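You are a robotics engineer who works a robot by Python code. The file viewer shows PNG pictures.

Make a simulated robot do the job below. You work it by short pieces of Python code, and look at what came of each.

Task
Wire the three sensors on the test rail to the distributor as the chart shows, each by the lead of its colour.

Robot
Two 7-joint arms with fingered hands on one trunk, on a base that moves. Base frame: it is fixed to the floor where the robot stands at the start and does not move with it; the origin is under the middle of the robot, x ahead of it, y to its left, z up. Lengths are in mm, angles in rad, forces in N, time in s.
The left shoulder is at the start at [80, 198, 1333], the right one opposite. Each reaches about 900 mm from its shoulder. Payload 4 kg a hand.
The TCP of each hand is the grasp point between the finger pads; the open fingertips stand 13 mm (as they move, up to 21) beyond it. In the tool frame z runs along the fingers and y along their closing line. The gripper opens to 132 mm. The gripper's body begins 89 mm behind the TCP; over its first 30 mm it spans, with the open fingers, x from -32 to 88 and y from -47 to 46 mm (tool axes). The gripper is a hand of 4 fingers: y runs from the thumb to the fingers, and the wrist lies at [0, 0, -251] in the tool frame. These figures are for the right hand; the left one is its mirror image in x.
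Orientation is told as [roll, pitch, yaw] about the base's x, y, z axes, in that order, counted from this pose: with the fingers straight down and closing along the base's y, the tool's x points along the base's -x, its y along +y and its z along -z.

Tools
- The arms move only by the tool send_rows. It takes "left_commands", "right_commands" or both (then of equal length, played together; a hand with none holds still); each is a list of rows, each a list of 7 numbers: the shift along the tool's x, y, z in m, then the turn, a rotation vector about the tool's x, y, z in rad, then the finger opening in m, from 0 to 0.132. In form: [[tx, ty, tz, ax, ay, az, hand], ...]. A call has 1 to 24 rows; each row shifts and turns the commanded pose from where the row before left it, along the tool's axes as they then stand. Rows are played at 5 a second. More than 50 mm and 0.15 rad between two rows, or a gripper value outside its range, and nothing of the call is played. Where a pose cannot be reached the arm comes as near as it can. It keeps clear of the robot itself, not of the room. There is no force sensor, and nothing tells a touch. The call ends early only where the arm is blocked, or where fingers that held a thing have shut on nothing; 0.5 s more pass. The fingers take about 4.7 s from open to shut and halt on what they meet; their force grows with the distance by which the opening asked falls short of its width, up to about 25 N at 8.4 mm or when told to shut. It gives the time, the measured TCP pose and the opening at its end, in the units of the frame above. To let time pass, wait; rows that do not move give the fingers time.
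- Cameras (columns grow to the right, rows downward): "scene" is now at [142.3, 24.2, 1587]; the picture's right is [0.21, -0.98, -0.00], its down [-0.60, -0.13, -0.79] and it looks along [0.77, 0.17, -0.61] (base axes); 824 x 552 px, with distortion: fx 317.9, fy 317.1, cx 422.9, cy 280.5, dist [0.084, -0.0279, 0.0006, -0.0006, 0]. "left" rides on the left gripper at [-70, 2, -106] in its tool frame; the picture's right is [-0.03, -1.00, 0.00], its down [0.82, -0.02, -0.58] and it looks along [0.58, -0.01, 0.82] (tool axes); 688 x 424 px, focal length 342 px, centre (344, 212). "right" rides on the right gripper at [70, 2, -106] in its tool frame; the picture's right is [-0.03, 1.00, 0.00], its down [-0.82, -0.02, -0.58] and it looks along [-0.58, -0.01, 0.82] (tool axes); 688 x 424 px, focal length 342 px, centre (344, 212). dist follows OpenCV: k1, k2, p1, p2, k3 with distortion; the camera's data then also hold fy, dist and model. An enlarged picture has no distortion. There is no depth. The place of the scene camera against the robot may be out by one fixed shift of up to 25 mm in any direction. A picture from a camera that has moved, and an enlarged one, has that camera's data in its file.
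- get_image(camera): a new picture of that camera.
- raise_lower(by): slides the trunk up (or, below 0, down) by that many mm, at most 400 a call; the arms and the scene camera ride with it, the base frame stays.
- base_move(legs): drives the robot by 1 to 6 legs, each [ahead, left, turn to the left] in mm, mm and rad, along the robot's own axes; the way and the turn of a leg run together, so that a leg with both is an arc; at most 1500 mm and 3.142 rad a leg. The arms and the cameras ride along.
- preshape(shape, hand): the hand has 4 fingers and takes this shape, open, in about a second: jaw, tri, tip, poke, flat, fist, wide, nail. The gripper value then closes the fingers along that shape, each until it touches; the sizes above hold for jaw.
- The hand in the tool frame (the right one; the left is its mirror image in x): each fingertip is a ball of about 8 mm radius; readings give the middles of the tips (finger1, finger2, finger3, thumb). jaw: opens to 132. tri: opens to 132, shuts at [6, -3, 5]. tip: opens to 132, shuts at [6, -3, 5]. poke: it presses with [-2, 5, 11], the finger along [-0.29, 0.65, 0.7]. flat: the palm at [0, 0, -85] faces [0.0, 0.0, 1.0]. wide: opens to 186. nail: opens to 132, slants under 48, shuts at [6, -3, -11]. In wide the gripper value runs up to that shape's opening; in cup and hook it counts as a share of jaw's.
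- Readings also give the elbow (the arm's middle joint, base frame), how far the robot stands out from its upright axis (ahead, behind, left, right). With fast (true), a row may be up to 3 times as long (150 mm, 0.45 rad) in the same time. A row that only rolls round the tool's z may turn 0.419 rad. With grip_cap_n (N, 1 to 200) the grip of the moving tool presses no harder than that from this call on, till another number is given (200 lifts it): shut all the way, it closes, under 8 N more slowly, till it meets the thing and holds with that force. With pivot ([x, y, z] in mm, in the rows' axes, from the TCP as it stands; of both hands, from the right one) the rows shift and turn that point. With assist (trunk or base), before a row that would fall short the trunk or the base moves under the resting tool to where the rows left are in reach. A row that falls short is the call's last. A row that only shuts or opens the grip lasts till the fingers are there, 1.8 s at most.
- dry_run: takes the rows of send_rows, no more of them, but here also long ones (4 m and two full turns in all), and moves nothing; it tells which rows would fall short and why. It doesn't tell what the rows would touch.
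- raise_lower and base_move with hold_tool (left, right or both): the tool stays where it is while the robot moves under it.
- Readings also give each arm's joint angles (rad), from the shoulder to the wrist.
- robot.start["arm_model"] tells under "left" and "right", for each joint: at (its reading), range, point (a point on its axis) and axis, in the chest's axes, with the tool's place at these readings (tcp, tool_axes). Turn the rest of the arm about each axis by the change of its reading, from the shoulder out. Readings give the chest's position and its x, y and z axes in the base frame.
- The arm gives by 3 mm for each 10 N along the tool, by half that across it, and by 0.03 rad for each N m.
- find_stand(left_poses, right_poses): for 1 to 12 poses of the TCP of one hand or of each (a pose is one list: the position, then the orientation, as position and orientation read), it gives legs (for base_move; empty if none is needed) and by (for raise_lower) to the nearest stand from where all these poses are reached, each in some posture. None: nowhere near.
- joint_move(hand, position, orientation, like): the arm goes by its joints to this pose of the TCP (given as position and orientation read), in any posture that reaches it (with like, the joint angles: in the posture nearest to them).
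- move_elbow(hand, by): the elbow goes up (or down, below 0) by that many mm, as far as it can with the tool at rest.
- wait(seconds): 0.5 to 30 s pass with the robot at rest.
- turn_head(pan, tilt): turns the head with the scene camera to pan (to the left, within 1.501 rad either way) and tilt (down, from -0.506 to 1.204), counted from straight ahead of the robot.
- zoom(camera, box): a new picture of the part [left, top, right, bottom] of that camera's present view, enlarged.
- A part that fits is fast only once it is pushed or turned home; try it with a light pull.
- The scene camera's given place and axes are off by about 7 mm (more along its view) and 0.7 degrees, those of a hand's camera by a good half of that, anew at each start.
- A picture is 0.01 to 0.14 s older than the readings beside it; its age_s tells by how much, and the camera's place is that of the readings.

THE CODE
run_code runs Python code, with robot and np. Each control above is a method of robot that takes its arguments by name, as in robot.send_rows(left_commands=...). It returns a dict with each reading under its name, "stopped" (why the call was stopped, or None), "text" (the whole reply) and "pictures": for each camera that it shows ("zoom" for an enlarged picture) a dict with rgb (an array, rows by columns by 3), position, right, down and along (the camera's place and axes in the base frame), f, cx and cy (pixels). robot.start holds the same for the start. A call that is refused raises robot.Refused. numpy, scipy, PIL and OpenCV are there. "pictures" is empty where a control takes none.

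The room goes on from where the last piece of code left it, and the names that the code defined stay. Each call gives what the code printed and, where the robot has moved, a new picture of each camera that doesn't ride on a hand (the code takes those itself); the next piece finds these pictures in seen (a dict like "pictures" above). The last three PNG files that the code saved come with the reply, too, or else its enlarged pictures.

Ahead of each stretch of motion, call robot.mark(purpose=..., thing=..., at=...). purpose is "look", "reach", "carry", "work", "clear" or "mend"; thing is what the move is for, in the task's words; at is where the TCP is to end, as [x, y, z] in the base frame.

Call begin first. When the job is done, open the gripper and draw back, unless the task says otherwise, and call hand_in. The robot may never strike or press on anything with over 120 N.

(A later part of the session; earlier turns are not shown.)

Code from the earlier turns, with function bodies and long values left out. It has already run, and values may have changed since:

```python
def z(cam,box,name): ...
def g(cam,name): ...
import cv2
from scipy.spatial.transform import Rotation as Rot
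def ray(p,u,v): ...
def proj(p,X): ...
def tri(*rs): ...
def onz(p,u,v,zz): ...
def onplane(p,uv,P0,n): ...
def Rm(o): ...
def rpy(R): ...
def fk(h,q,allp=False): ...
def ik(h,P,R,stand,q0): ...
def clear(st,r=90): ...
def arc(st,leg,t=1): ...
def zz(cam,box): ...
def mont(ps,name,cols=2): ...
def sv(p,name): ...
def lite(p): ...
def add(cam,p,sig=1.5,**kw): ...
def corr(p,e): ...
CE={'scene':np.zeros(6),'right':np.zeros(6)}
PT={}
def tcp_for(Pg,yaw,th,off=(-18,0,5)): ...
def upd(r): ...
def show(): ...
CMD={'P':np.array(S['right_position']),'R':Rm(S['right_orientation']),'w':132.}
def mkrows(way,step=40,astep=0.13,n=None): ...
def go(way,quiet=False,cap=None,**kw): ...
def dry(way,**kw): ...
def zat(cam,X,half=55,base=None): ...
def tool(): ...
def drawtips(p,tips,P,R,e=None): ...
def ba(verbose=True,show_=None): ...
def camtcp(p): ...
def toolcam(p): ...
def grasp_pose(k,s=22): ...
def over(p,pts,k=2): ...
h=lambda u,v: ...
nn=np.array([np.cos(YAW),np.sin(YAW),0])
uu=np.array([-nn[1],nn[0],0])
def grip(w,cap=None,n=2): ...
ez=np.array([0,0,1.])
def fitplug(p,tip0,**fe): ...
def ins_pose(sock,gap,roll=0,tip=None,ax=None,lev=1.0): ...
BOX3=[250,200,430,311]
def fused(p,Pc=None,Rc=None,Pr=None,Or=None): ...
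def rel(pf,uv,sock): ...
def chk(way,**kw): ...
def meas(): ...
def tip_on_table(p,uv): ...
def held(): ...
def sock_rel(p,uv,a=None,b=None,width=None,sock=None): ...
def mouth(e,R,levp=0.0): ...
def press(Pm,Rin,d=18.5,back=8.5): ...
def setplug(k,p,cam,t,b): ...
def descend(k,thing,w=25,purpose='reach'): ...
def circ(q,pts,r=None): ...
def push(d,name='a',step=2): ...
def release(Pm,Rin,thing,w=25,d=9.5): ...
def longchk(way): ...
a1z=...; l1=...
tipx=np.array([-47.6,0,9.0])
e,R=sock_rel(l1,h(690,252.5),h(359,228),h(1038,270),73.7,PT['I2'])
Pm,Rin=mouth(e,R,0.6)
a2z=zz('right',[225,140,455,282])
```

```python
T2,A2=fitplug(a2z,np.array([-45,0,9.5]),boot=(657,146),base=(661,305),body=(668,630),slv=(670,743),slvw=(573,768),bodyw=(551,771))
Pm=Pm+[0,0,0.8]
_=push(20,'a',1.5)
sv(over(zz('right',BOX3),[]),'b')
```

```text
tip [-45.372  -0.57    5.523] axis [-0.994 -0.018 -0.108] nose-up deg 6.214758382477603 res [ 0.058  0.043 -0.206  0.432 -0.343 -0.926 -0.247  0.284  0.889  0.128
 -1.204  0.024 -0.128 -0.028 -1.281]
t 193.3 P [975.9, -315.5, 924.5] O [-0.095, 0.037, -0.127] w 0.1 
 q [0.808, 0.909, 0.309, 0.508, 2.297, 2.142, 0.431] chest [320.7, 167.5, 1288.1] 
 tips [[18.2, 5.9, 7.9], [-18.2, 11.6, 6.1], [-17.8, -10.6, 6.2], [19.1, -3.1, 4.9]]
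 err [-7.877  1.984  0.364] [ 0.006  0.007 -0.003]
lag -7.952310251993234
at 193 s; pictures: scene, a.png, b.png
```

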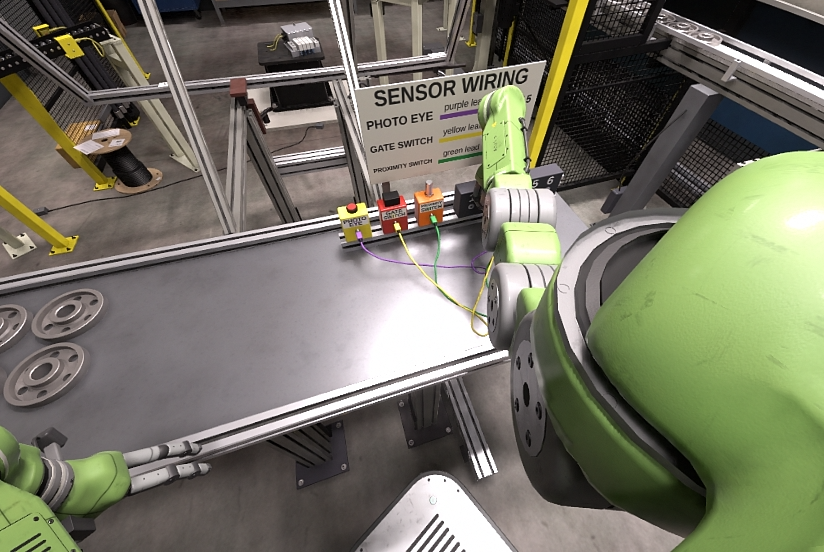

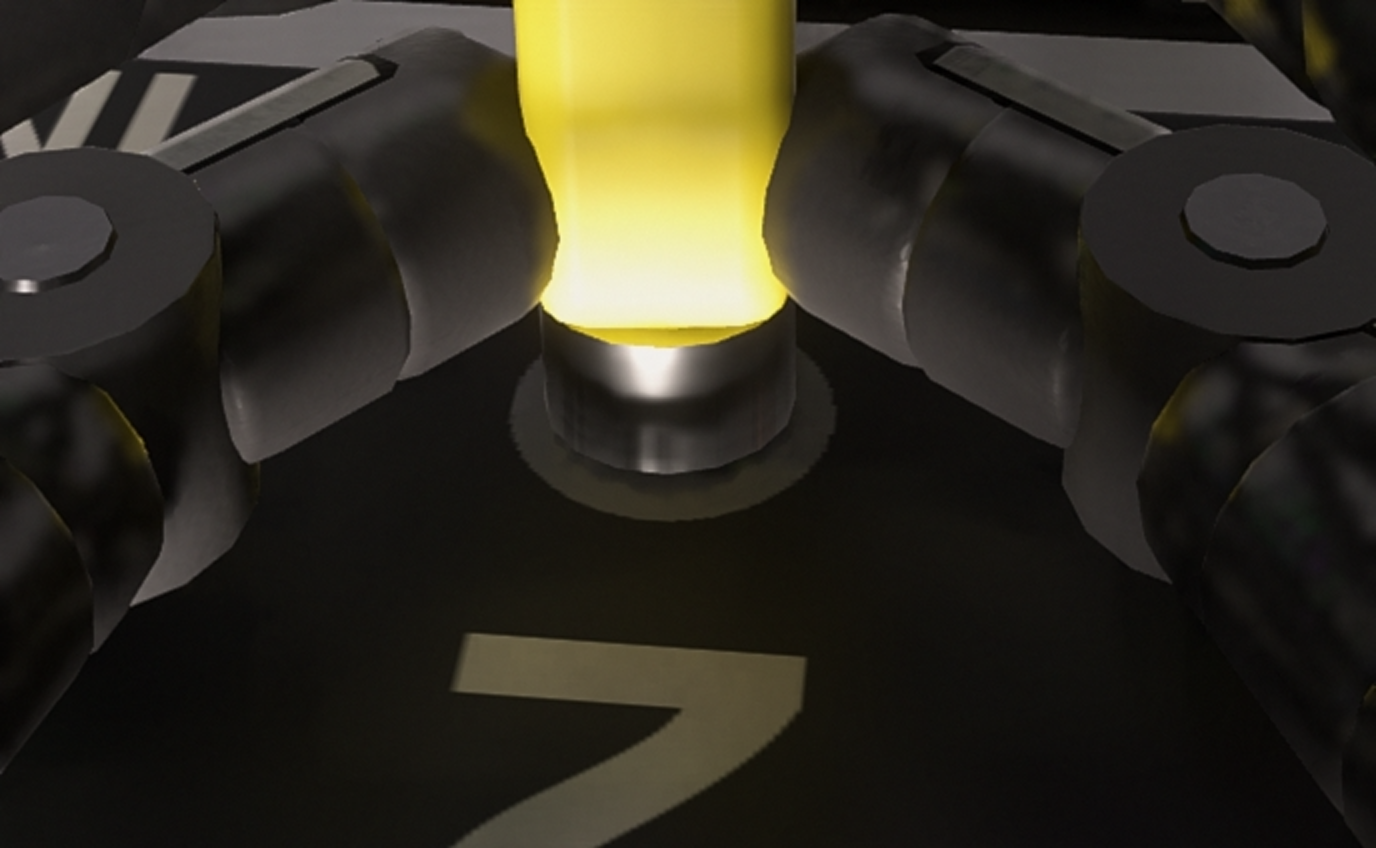

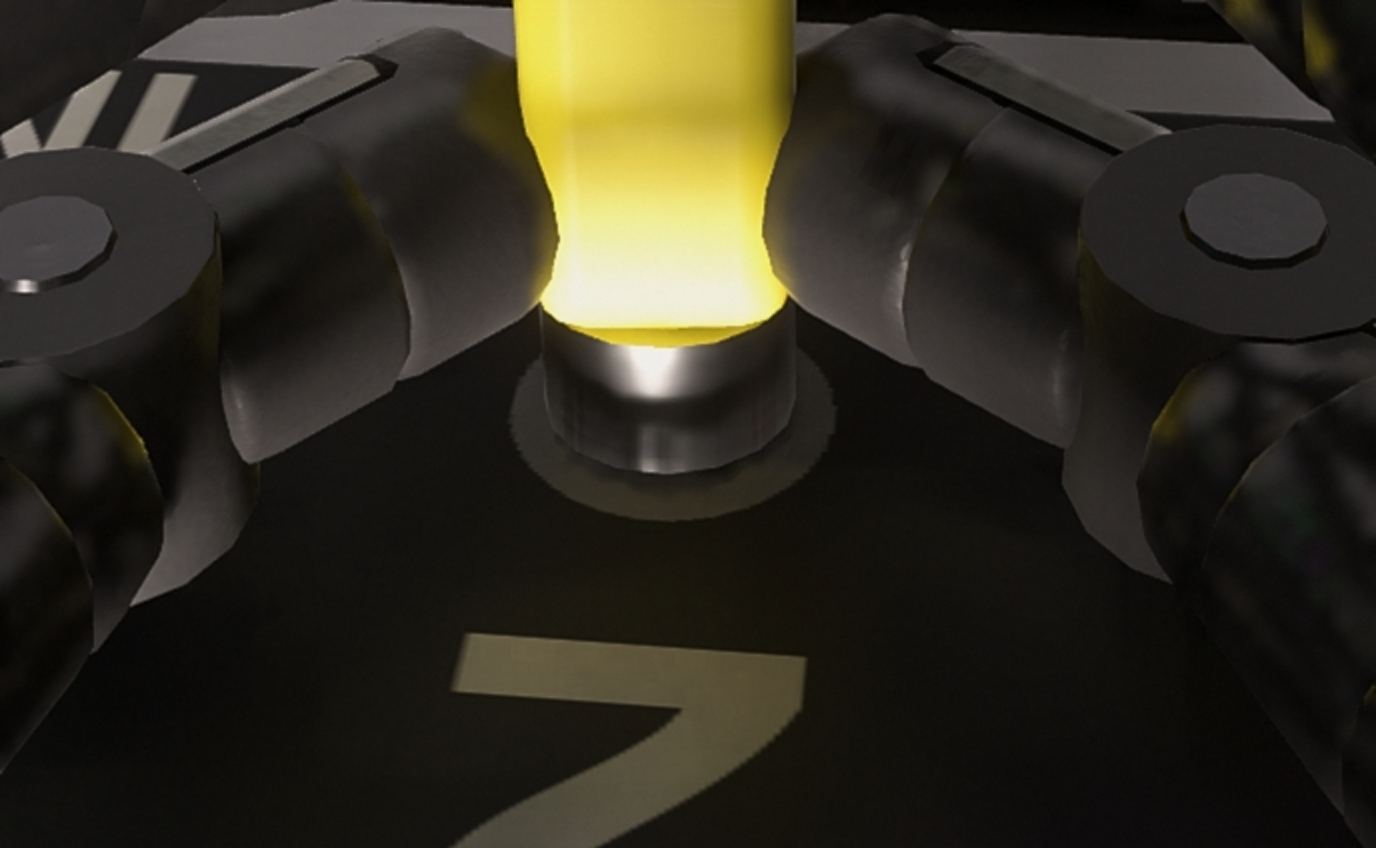

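```python
robot.mark(purpose='mend',thing='yellow plug in input 2',at=list(Pm+nn*11))
go([(Pm+nn*11.5,Rin,0)],step=4,quiet=True)
grip(20,n=4)
a2z=zz('right',[225,140,455,282]);sv(over(a2z,[]),'a');sv(over(zz('right',BOX3),[]),'b')
```

```text
err [-0.466  0.456 -0.636] [0.005 0.001 0.   ]
t 196.0 P [976.6, -314.6, 923.7] O [-0.098, 0.029, -0.121] w 21.1 
 q [0.81, 0.85, 0.367, 0.545, 2.279, 2.175, 0.401] chest [325.7, 165.4, 1288.3] 
 tips [[17.0, 17.9, 5.0], [-17.8, 18.0, 5.0], [-17.4, -18.4, 4.9], [19.6, -17.8, 5.0]]
at 196 s; pictures: scene, a.png, b.png
```

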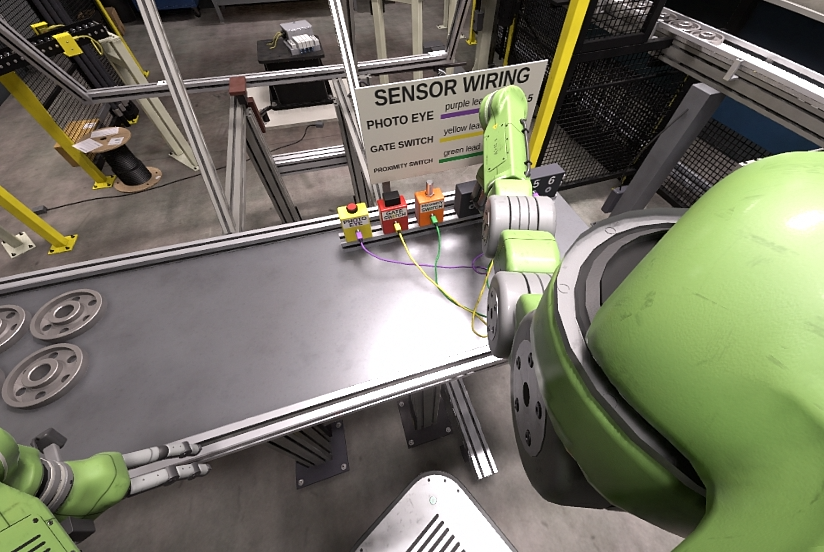

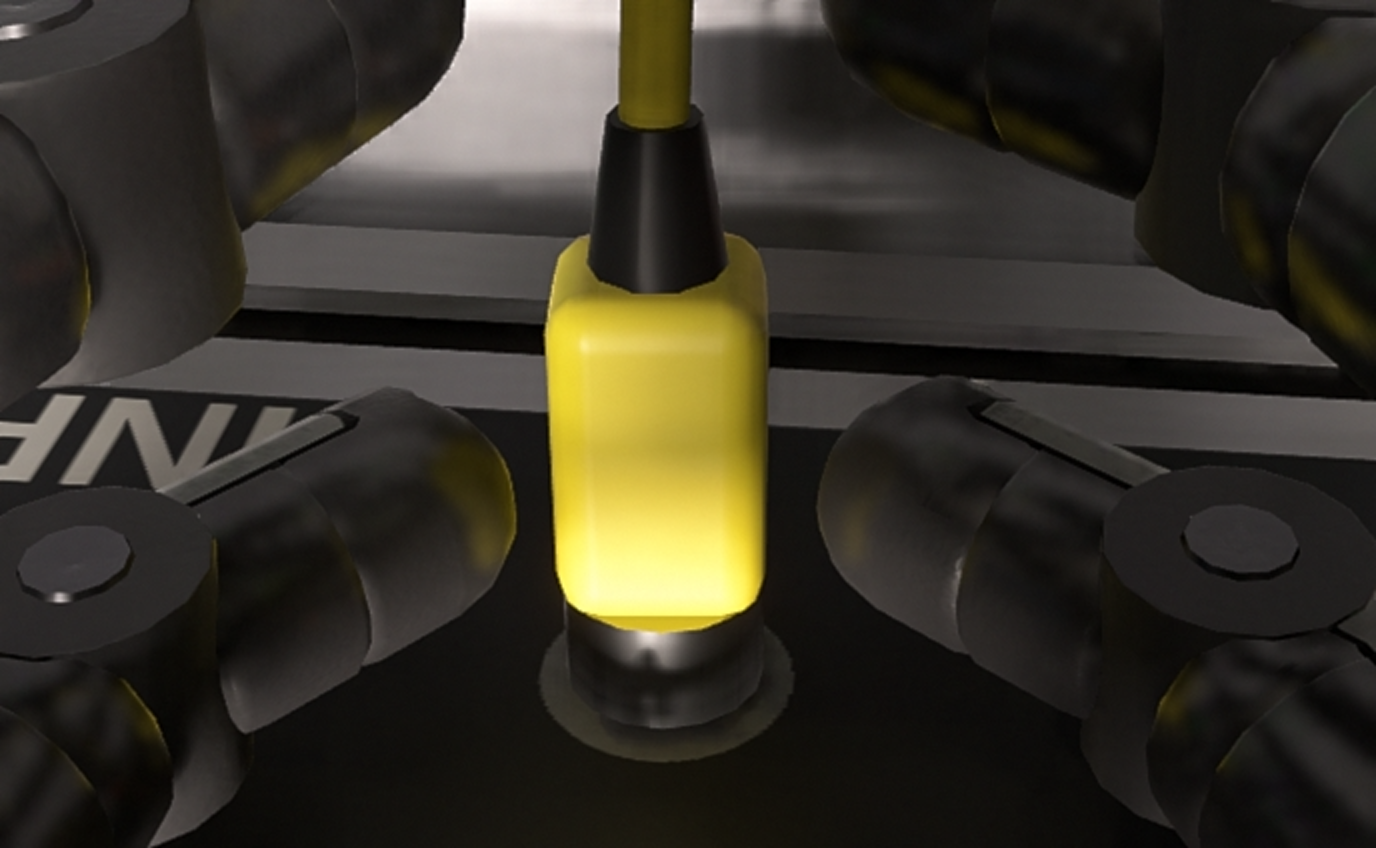

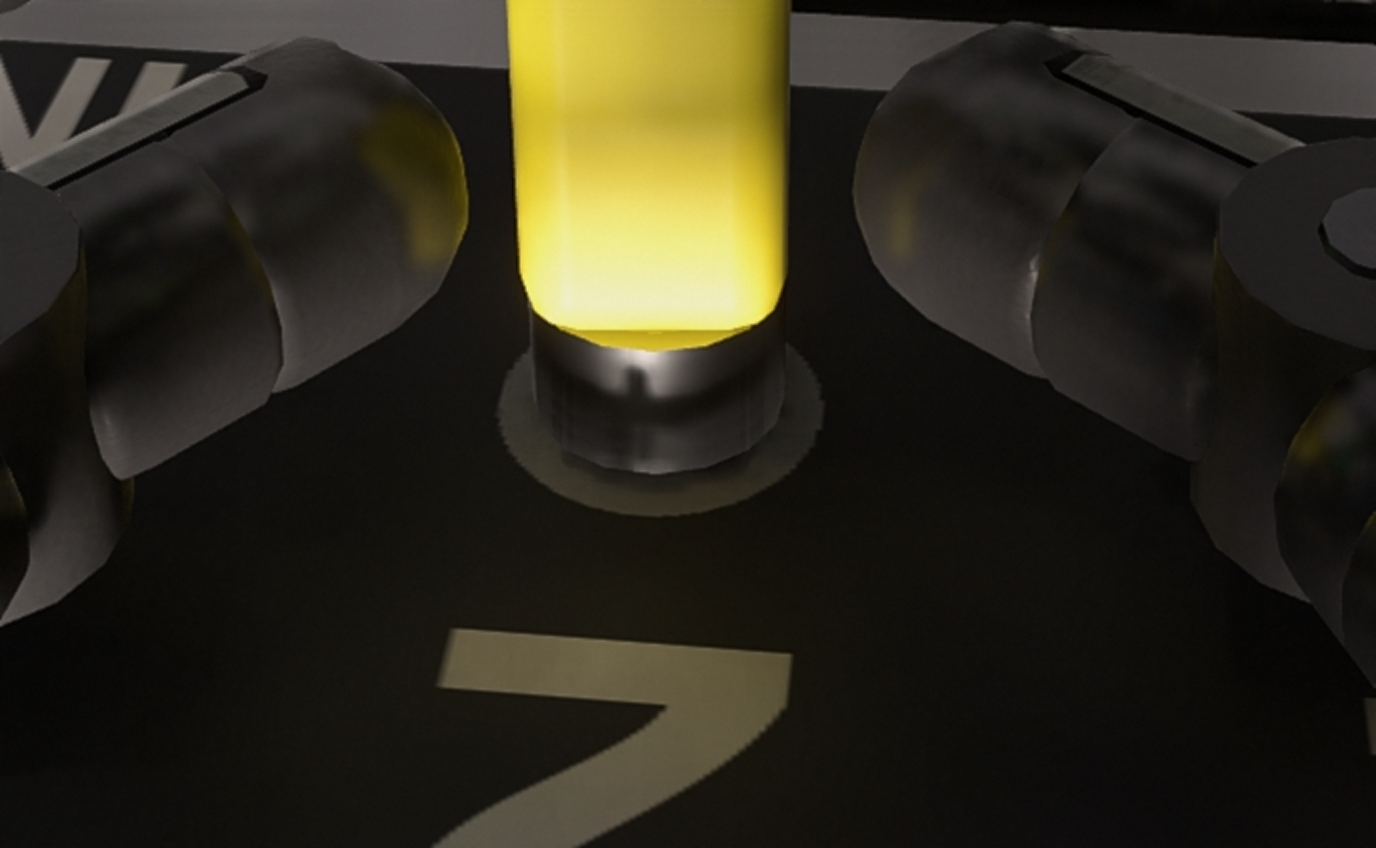

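```python
T2,A2=fitplug(a2z,np.array([-44,0,8.5]),boot=(655,132),base=(657,294),body=(660,616),slv=(663,728),slvw=(566,762),bodyw=(546,769))
P,R=meas();print('axis in world',R@A2,'tip - socket',(P+R@T2-PT['I2'])@np.c_[nn,uu,ez])
tilt=np.arcsin((R@A2)[2]);print('tilt',tilt)
tipw=CMD['P']+CMD['R']@T2
R1=Rot.from_rotvec(uu*(A2[2]+0.01)).as_matrix()@CMD['R']
TIP=np.array([-46.8,-0.2,7.0]);P1=tipw-R1@TIP
print(P1-CMD['P'],rpy(R1))
assert np.linalg.norm(P1-CMD['P'])<6 and 0<tilt<0.1
go([(P1,R1,20)],step=2,astep=0.04)
grip(4,n=3)
a3z=zz('right',[225,140,455,282]);sv(over(a3z,[]),'a');sv(over(zz('right',BOX3),[]),'b')
```

```text
tip [-43.766  -1.081   5.984] axis [-0.997 -0.028 -0.071] nose-up deg 4.067418310716413 res [ 0.089  0.407 -0.072 -0.044  0.018 -0.589 -0.217  0.172  1.062  0.085
 -1.224 -0.075  0.464 -0.121 -0.828]
axis in world [ 0.989 -0.14   0.045] tip - socket [ 9.184  0.844 -0.349]
tilt 0.044746586414310195
[-3.489 -0.337 -1.668] [-0.101 -0.032 -0.124]
t 196.7 P [973.0, -316.2, 922.4] O [-0.101, -0.03, -0.123] w 21.0 
 q [0.822, 0.733, 0.447, 0.644, 2.292, 2.185, 0.389] chest [325.2, 165.4, 1288.3] 
 tips [[17.0, 17.9, 5.0], [-17.8, 18.0, 5.0], [-17.4, -18.4, 4.9], [19.6, -17.8, 5.0]]
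 err [ 1.122  0.393 -0.068] [0.    0.002 0.001]
t 198.4 P [973.4, -316.0, 922.1] O [-0.101, -0.029, -0.121] w 6.9 
 q [0.822, 0.735, 0.447, 0.641, 2.292, 2.185, 0.389] chest [325.7, 165.4, 1288.3] 
 tips [[17.5, 5.9, 2.7], [-18.0, 12.3, 4.5], [-17.8, -12.6, 5.3], [19.3, -7.2, 3.3]]
at 198 s; pictures: scene, a.png, b.png
```

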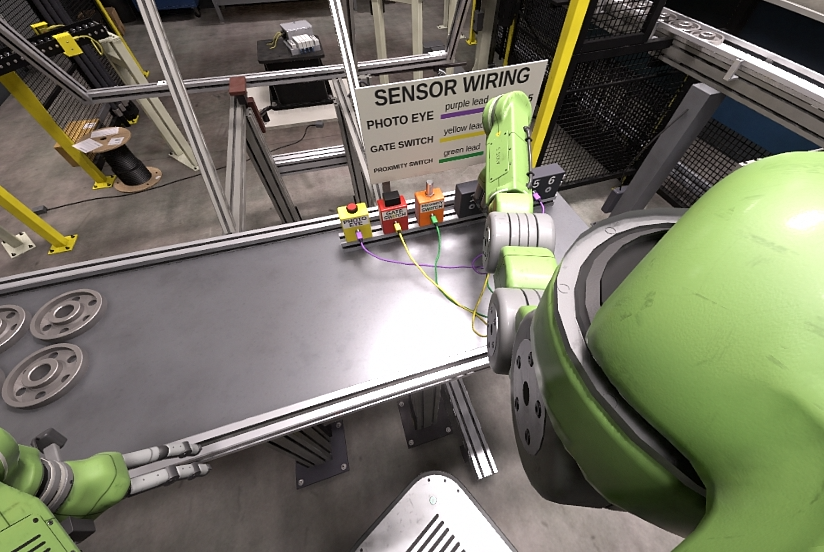

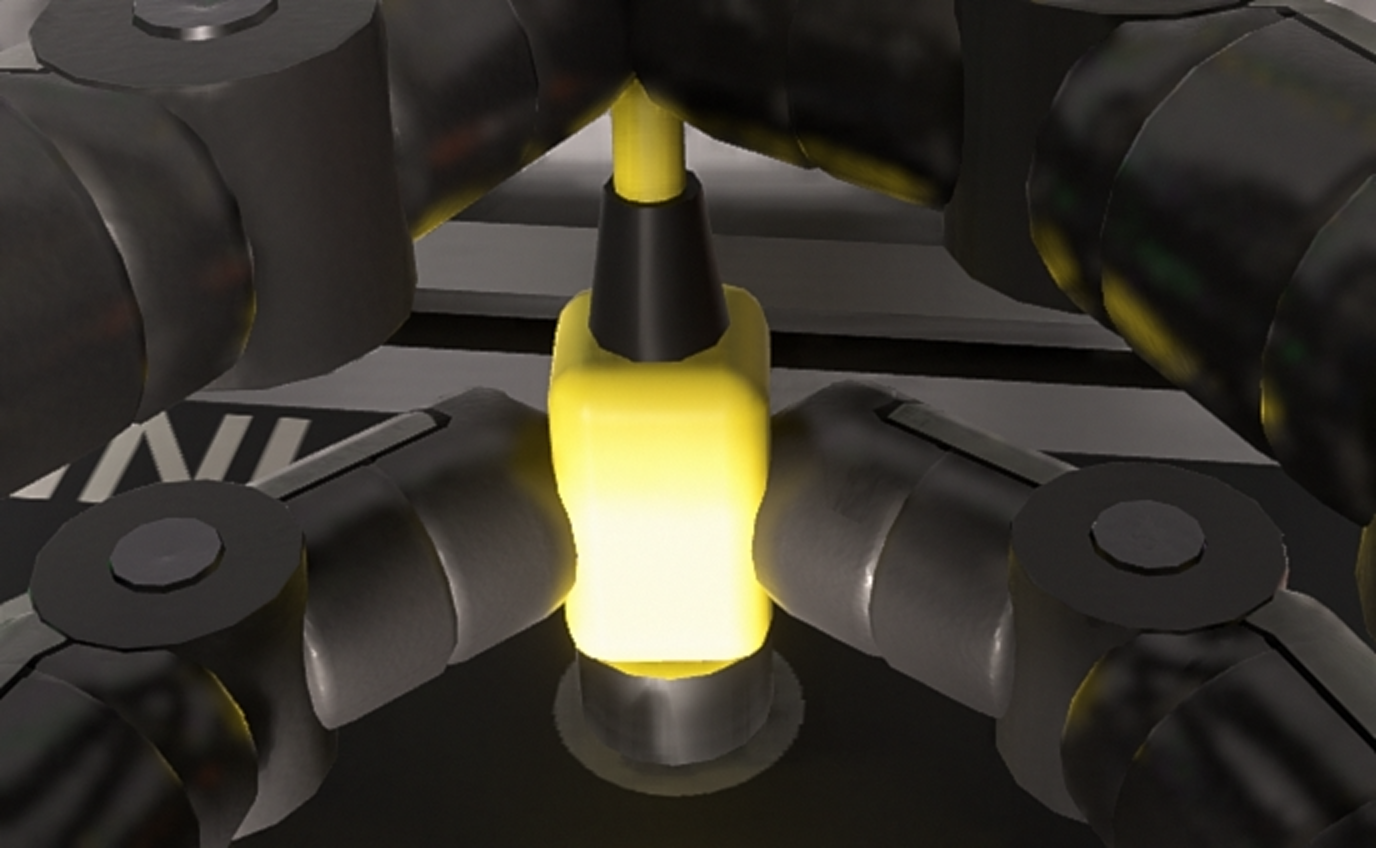

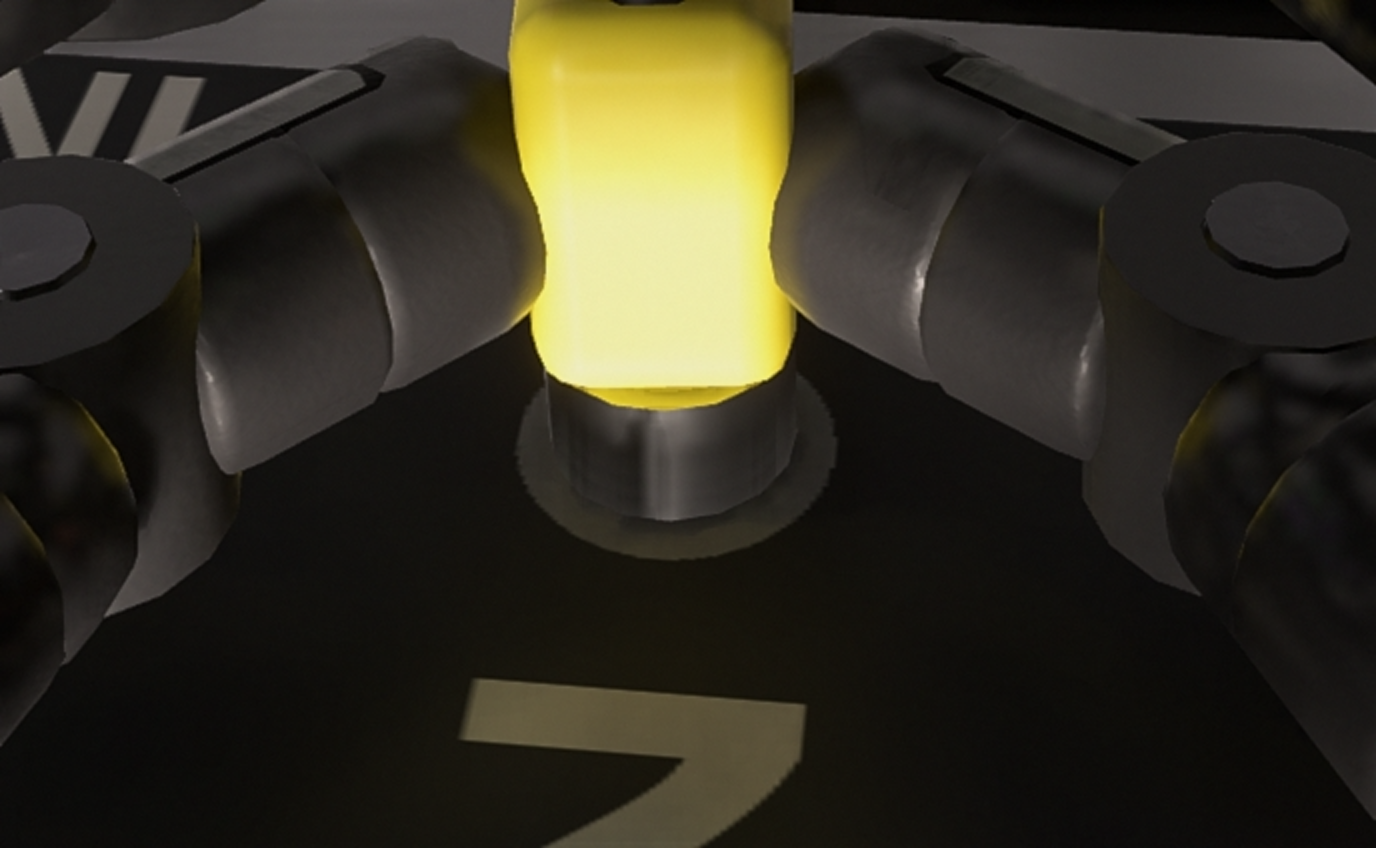

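```python
T3,A3=fitplug(a3z,np.array([-46.8,0,7.5]),boot=(652,207),base=(658,362),body=(670,661),slv=(675,765),slvw=(578,773))
P,R=meas();tilt=float(np.clip(np.arcsin((R@A3)[2]),-0.02,0.035));print('tilt',R@A3)
MO=np.array([-39,0,7.0]);mw=CMD['P']+CMD['R']@MO
Rin=Rot.from_rotvec(uu*tilt).as_matrix()@CMD['R'];Pm=mw-Rin@MO-nn*9.2
robot.mark(purpose='work',thing='yellow plug into input 2',at=list(Pm+nn*10))
_=push(17.5,'a',1.5)
```

```text
tip [-47.129  -0.145   7.174] axis [-1.    -0.005  0.006] nose-up deg -0.3680533874802843 res [ 0.021  0.062 -0.058 -0.219 -0.064  0.185 -0.132 -0.142 -0.358  0.046
 -0.428 -0.004 -0.639]
tilt [ 0.992 -0.126  0.022]
t 199.9 P [976.4, -315.4, 923.3] O [-0.092, -0.009, -0.128] w 6.5 
 q [0.817, 0.81, 0.384, 0.586, 2.306, 2.159, 0.415] chest [321.8, 167.0, 1288.7] 
 tips [[17.7, 6.4, 3.8], [-17.9, 12.4, 5.0], [-17.8, -12.6, 5.3], [18.6, -6.8, 4.6]]
 err [-3.828  2.412 -0.048] [ 0.008 -0.001 -0.004]
lag -4.252409350630673
at 200 s; pictures: scene, a.png
```

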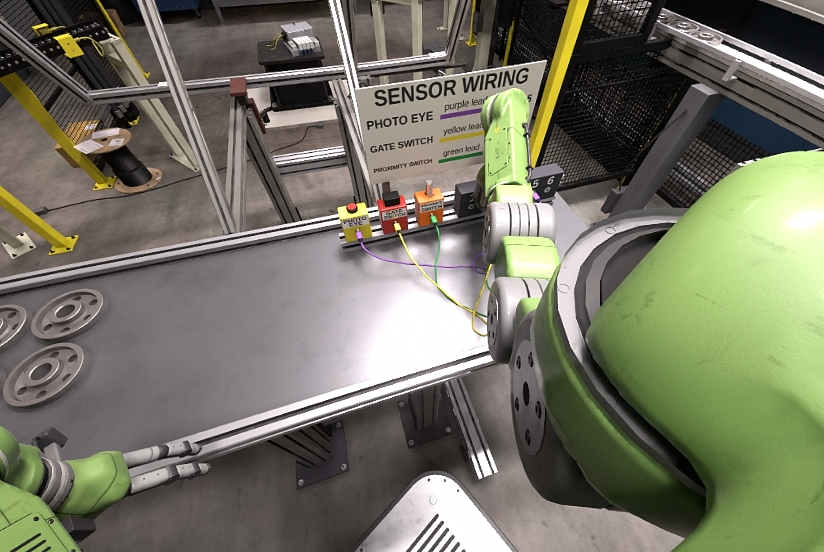

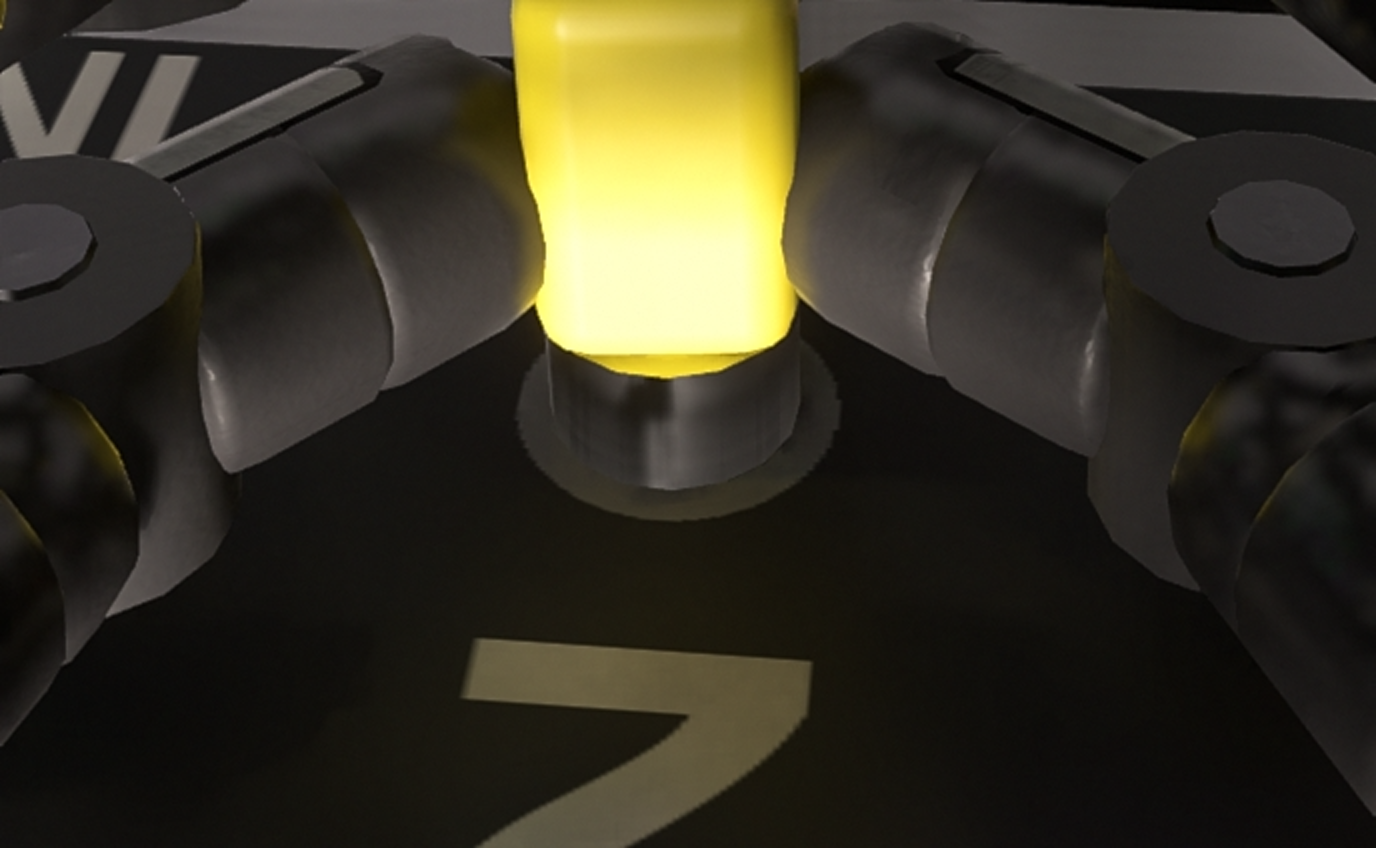

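```python
_=push(9.3,'a',3)
```

```text
t 201.1 P [973.2, -314.7, 923.9] O [-0.095, -0.017, -0.123] w 4.4 
 q [0.82, 0.763, 0.431, 0.618, 2.288, 2.189, 0.389] chest [325.9, 165.9, 1289.2] 
 tips [[17.7, 6.4, 3.8], [-18.5, 12.9, 5.3], [-18.7, -14.0, 5.3], [18.6, -6.8, 4.6]]
 err [1.086 1.927 0.552] [ 0.004 -0.008  0.001]
lag 1.478369825555906
at 201 s; pictures: scene, a.png
```

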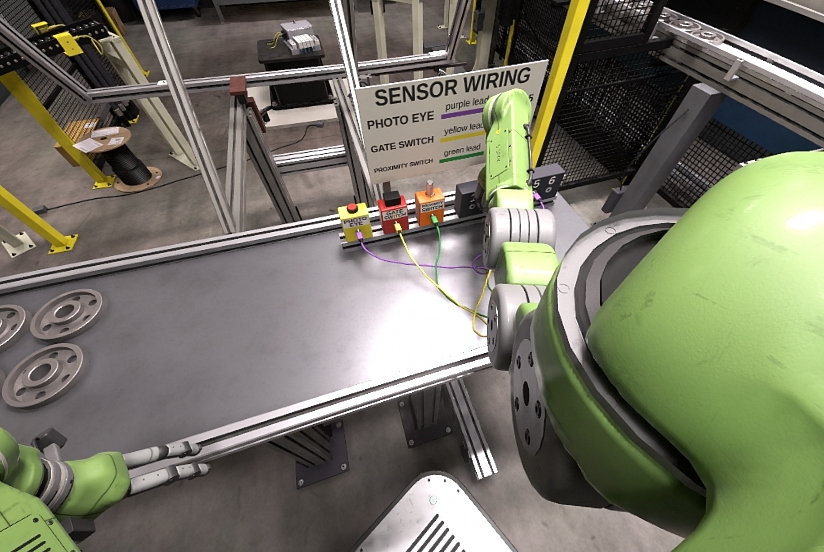

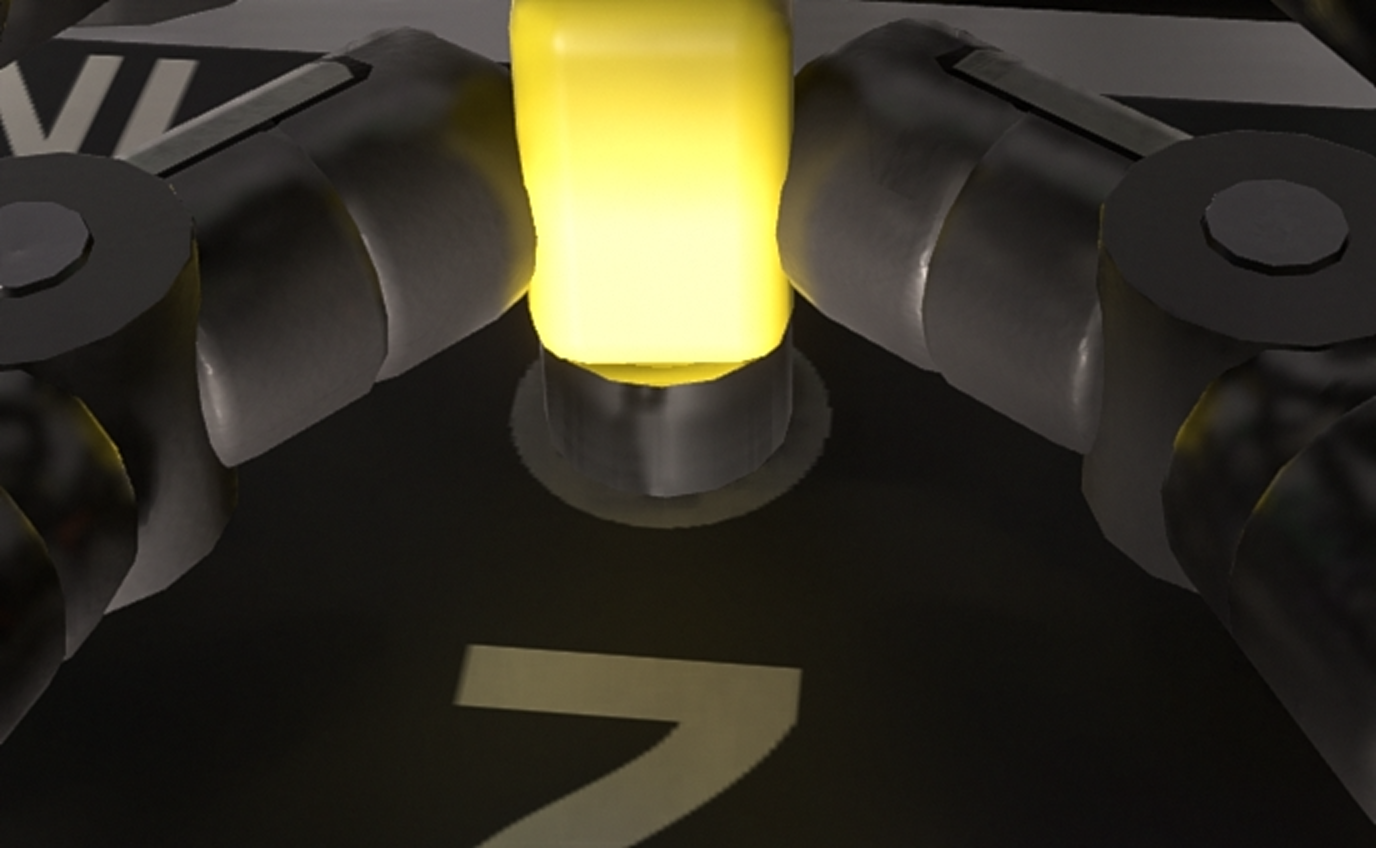

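```python
release(Pm,Rin,'yellow plug in input 2',d=11.3)
sv(over(zz('right',BOX3),[]),'a')
way=[(CMD['P']-nn*18-Rin[:,2]*38,Rin,25),(np.array([830,-480,975]),Rm([0,-0.2,0.45]),100)]
if longchk(way):
    robot.mark(purpose='clear',thing='the wired leads',at=[830,-480,975])
    go(way,step=22)
    e1=g('right','b');sv(zz('scene',[320,160,600,365]),'c')
```

```text
err [-0.893  1.816  0.652] [ 0.005 -0.006 -0.003]
t 204.2 P [973.7, -316.6, 923.7] O [-0.096, -0.014, -0.125] w 25.6 
 q [0.82, 0.773, 0.422, 0.611, 2.292, 2.183, 0.394] chest [325.0, 166.8, 1288.0] 
 tips [[18.2, 21.3, 5.7], [-18.3, 21.4, 5.2], [-17.8, -20.8, 4.8], [19.5, -20.1, 4.9]]
t 207.7 P [830.5, -479.3, 975.2] O [0.004, -0.202, 0.447] w 99.2 
 q [1.297, 0.822, 0.557, 0.457, 2.527, 2.271, -0.644] chest [323.6, 164.0, 1288.7] 
 tips [[18.4, 58.3, 4.3], [-17.9, 57.4, 5.7], [-17.7, -58.1, 4.9], [19.0, -57.9, 6.5]]
 err [0.5 0.7 0.2] [ 0.004 -0.    -0.002]
at 208 s; pictures: scene, a.png, b.png, c.png
```

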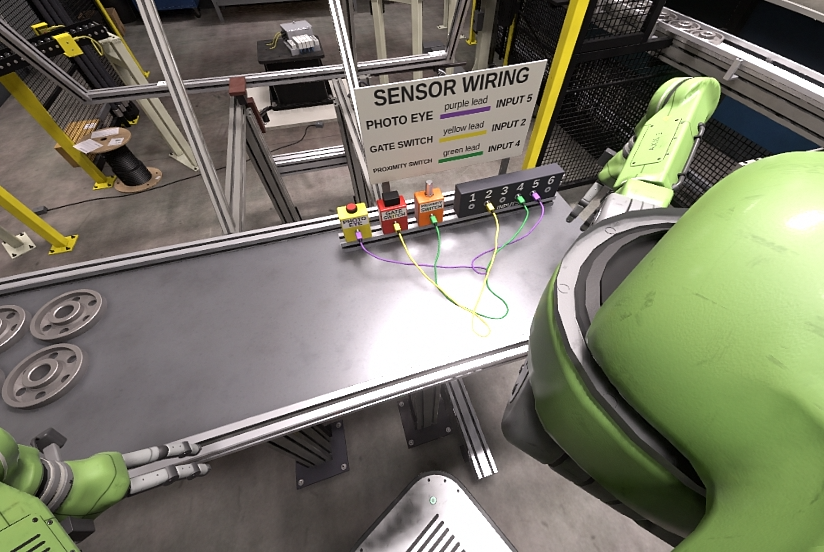

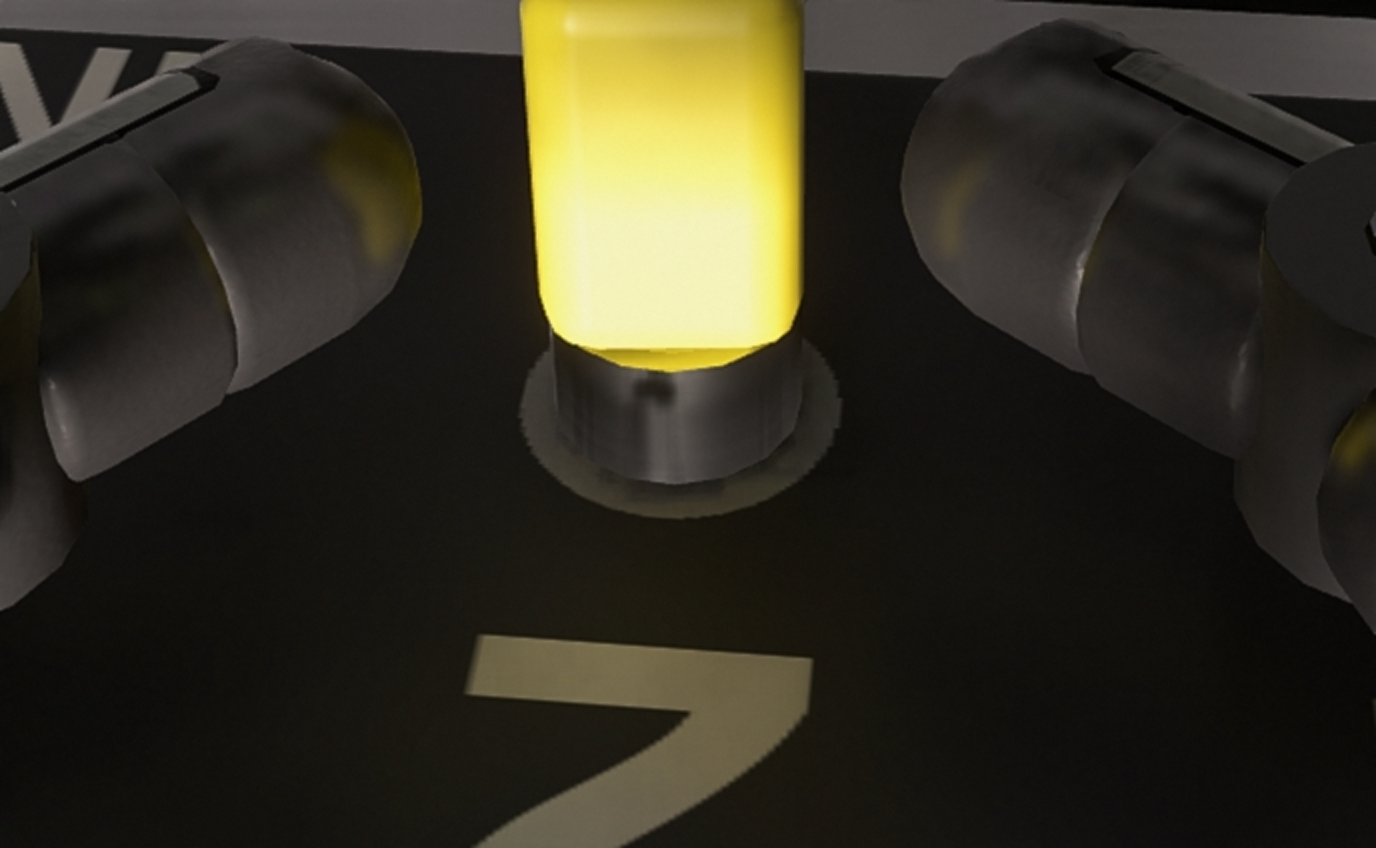

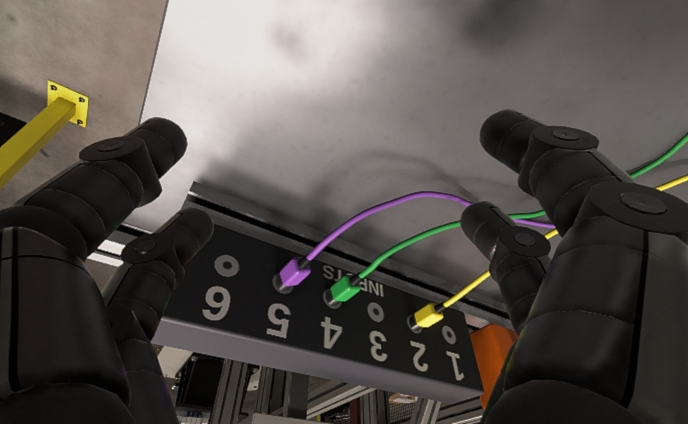

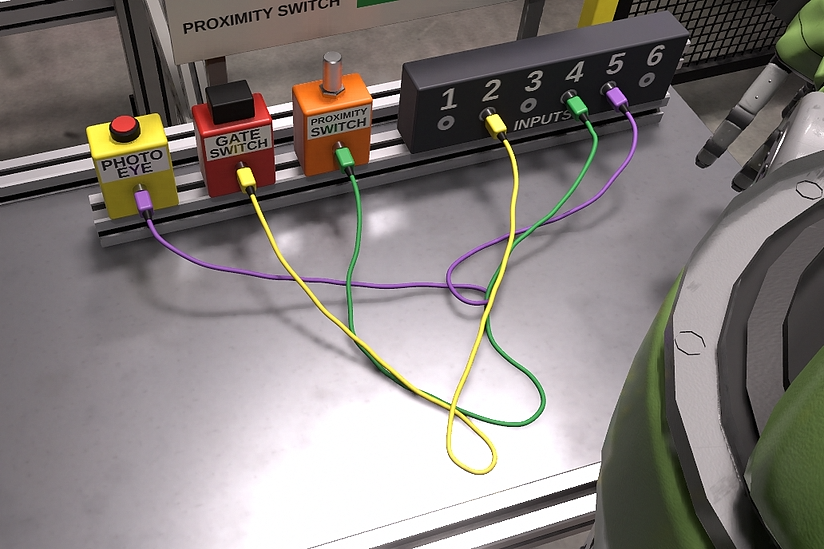

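```python
upd(robot.wait(seconds=2))
base=robot.get_image(camera='scene')['pictures']['scene']
ims=[]
for k in ('PE','GS','PS','I2','I4','I5'):
    p=zat('scene',PT[k],30,base=base);u=proj(corr(p,CE['scene']),PT[k]).astype(int)
    ims.append(cv2.resize(p['rgb'][u[1]-100:u[1]+150,u[0]-110:u[0]+140],None,fx=2,fy=2,interpolation=cv2.INTER_CUBIC))
mont(ims,'a',3)
sv(cv2.resize(zz('right',[255,245,455,368])['rgb'][::-1,::-1],None,fx=2,fy=2,interpolation=cv2.INTER_CUBIC),'b')
```

```text
at 210 s; pictures: scene, a.png, b.png
```

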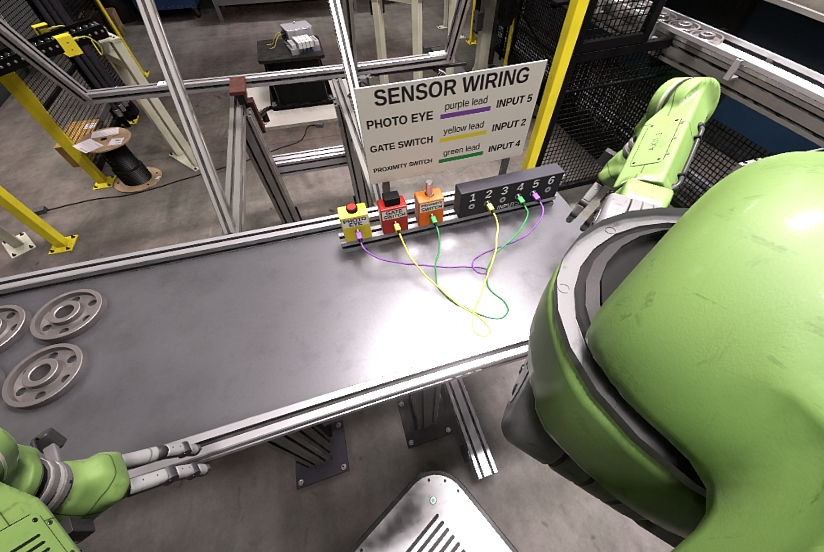

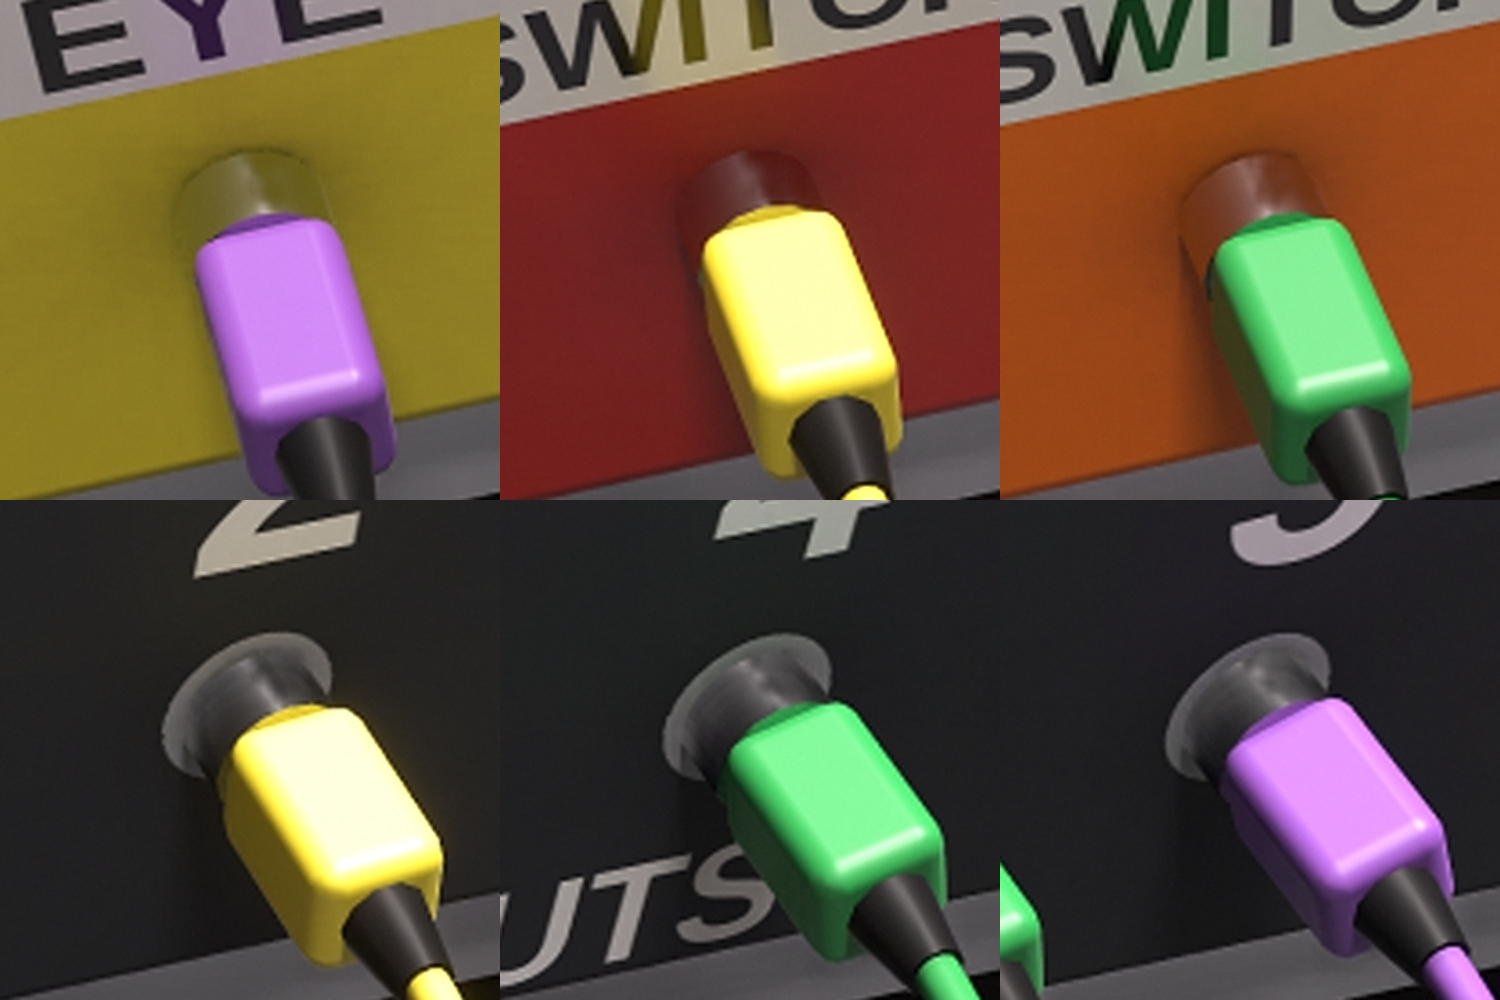

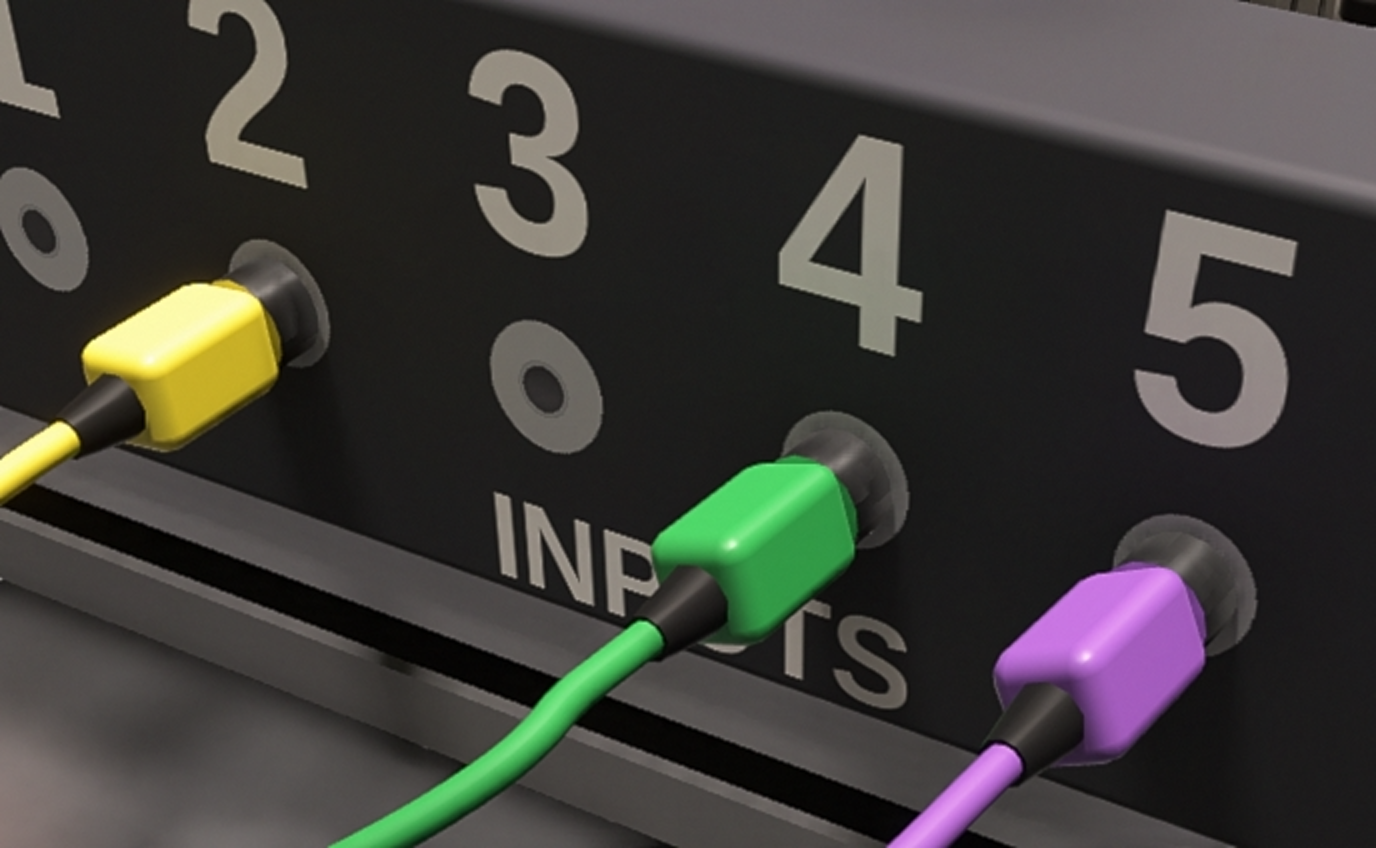

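Request:
hand_in()

```text
Handed in.
```

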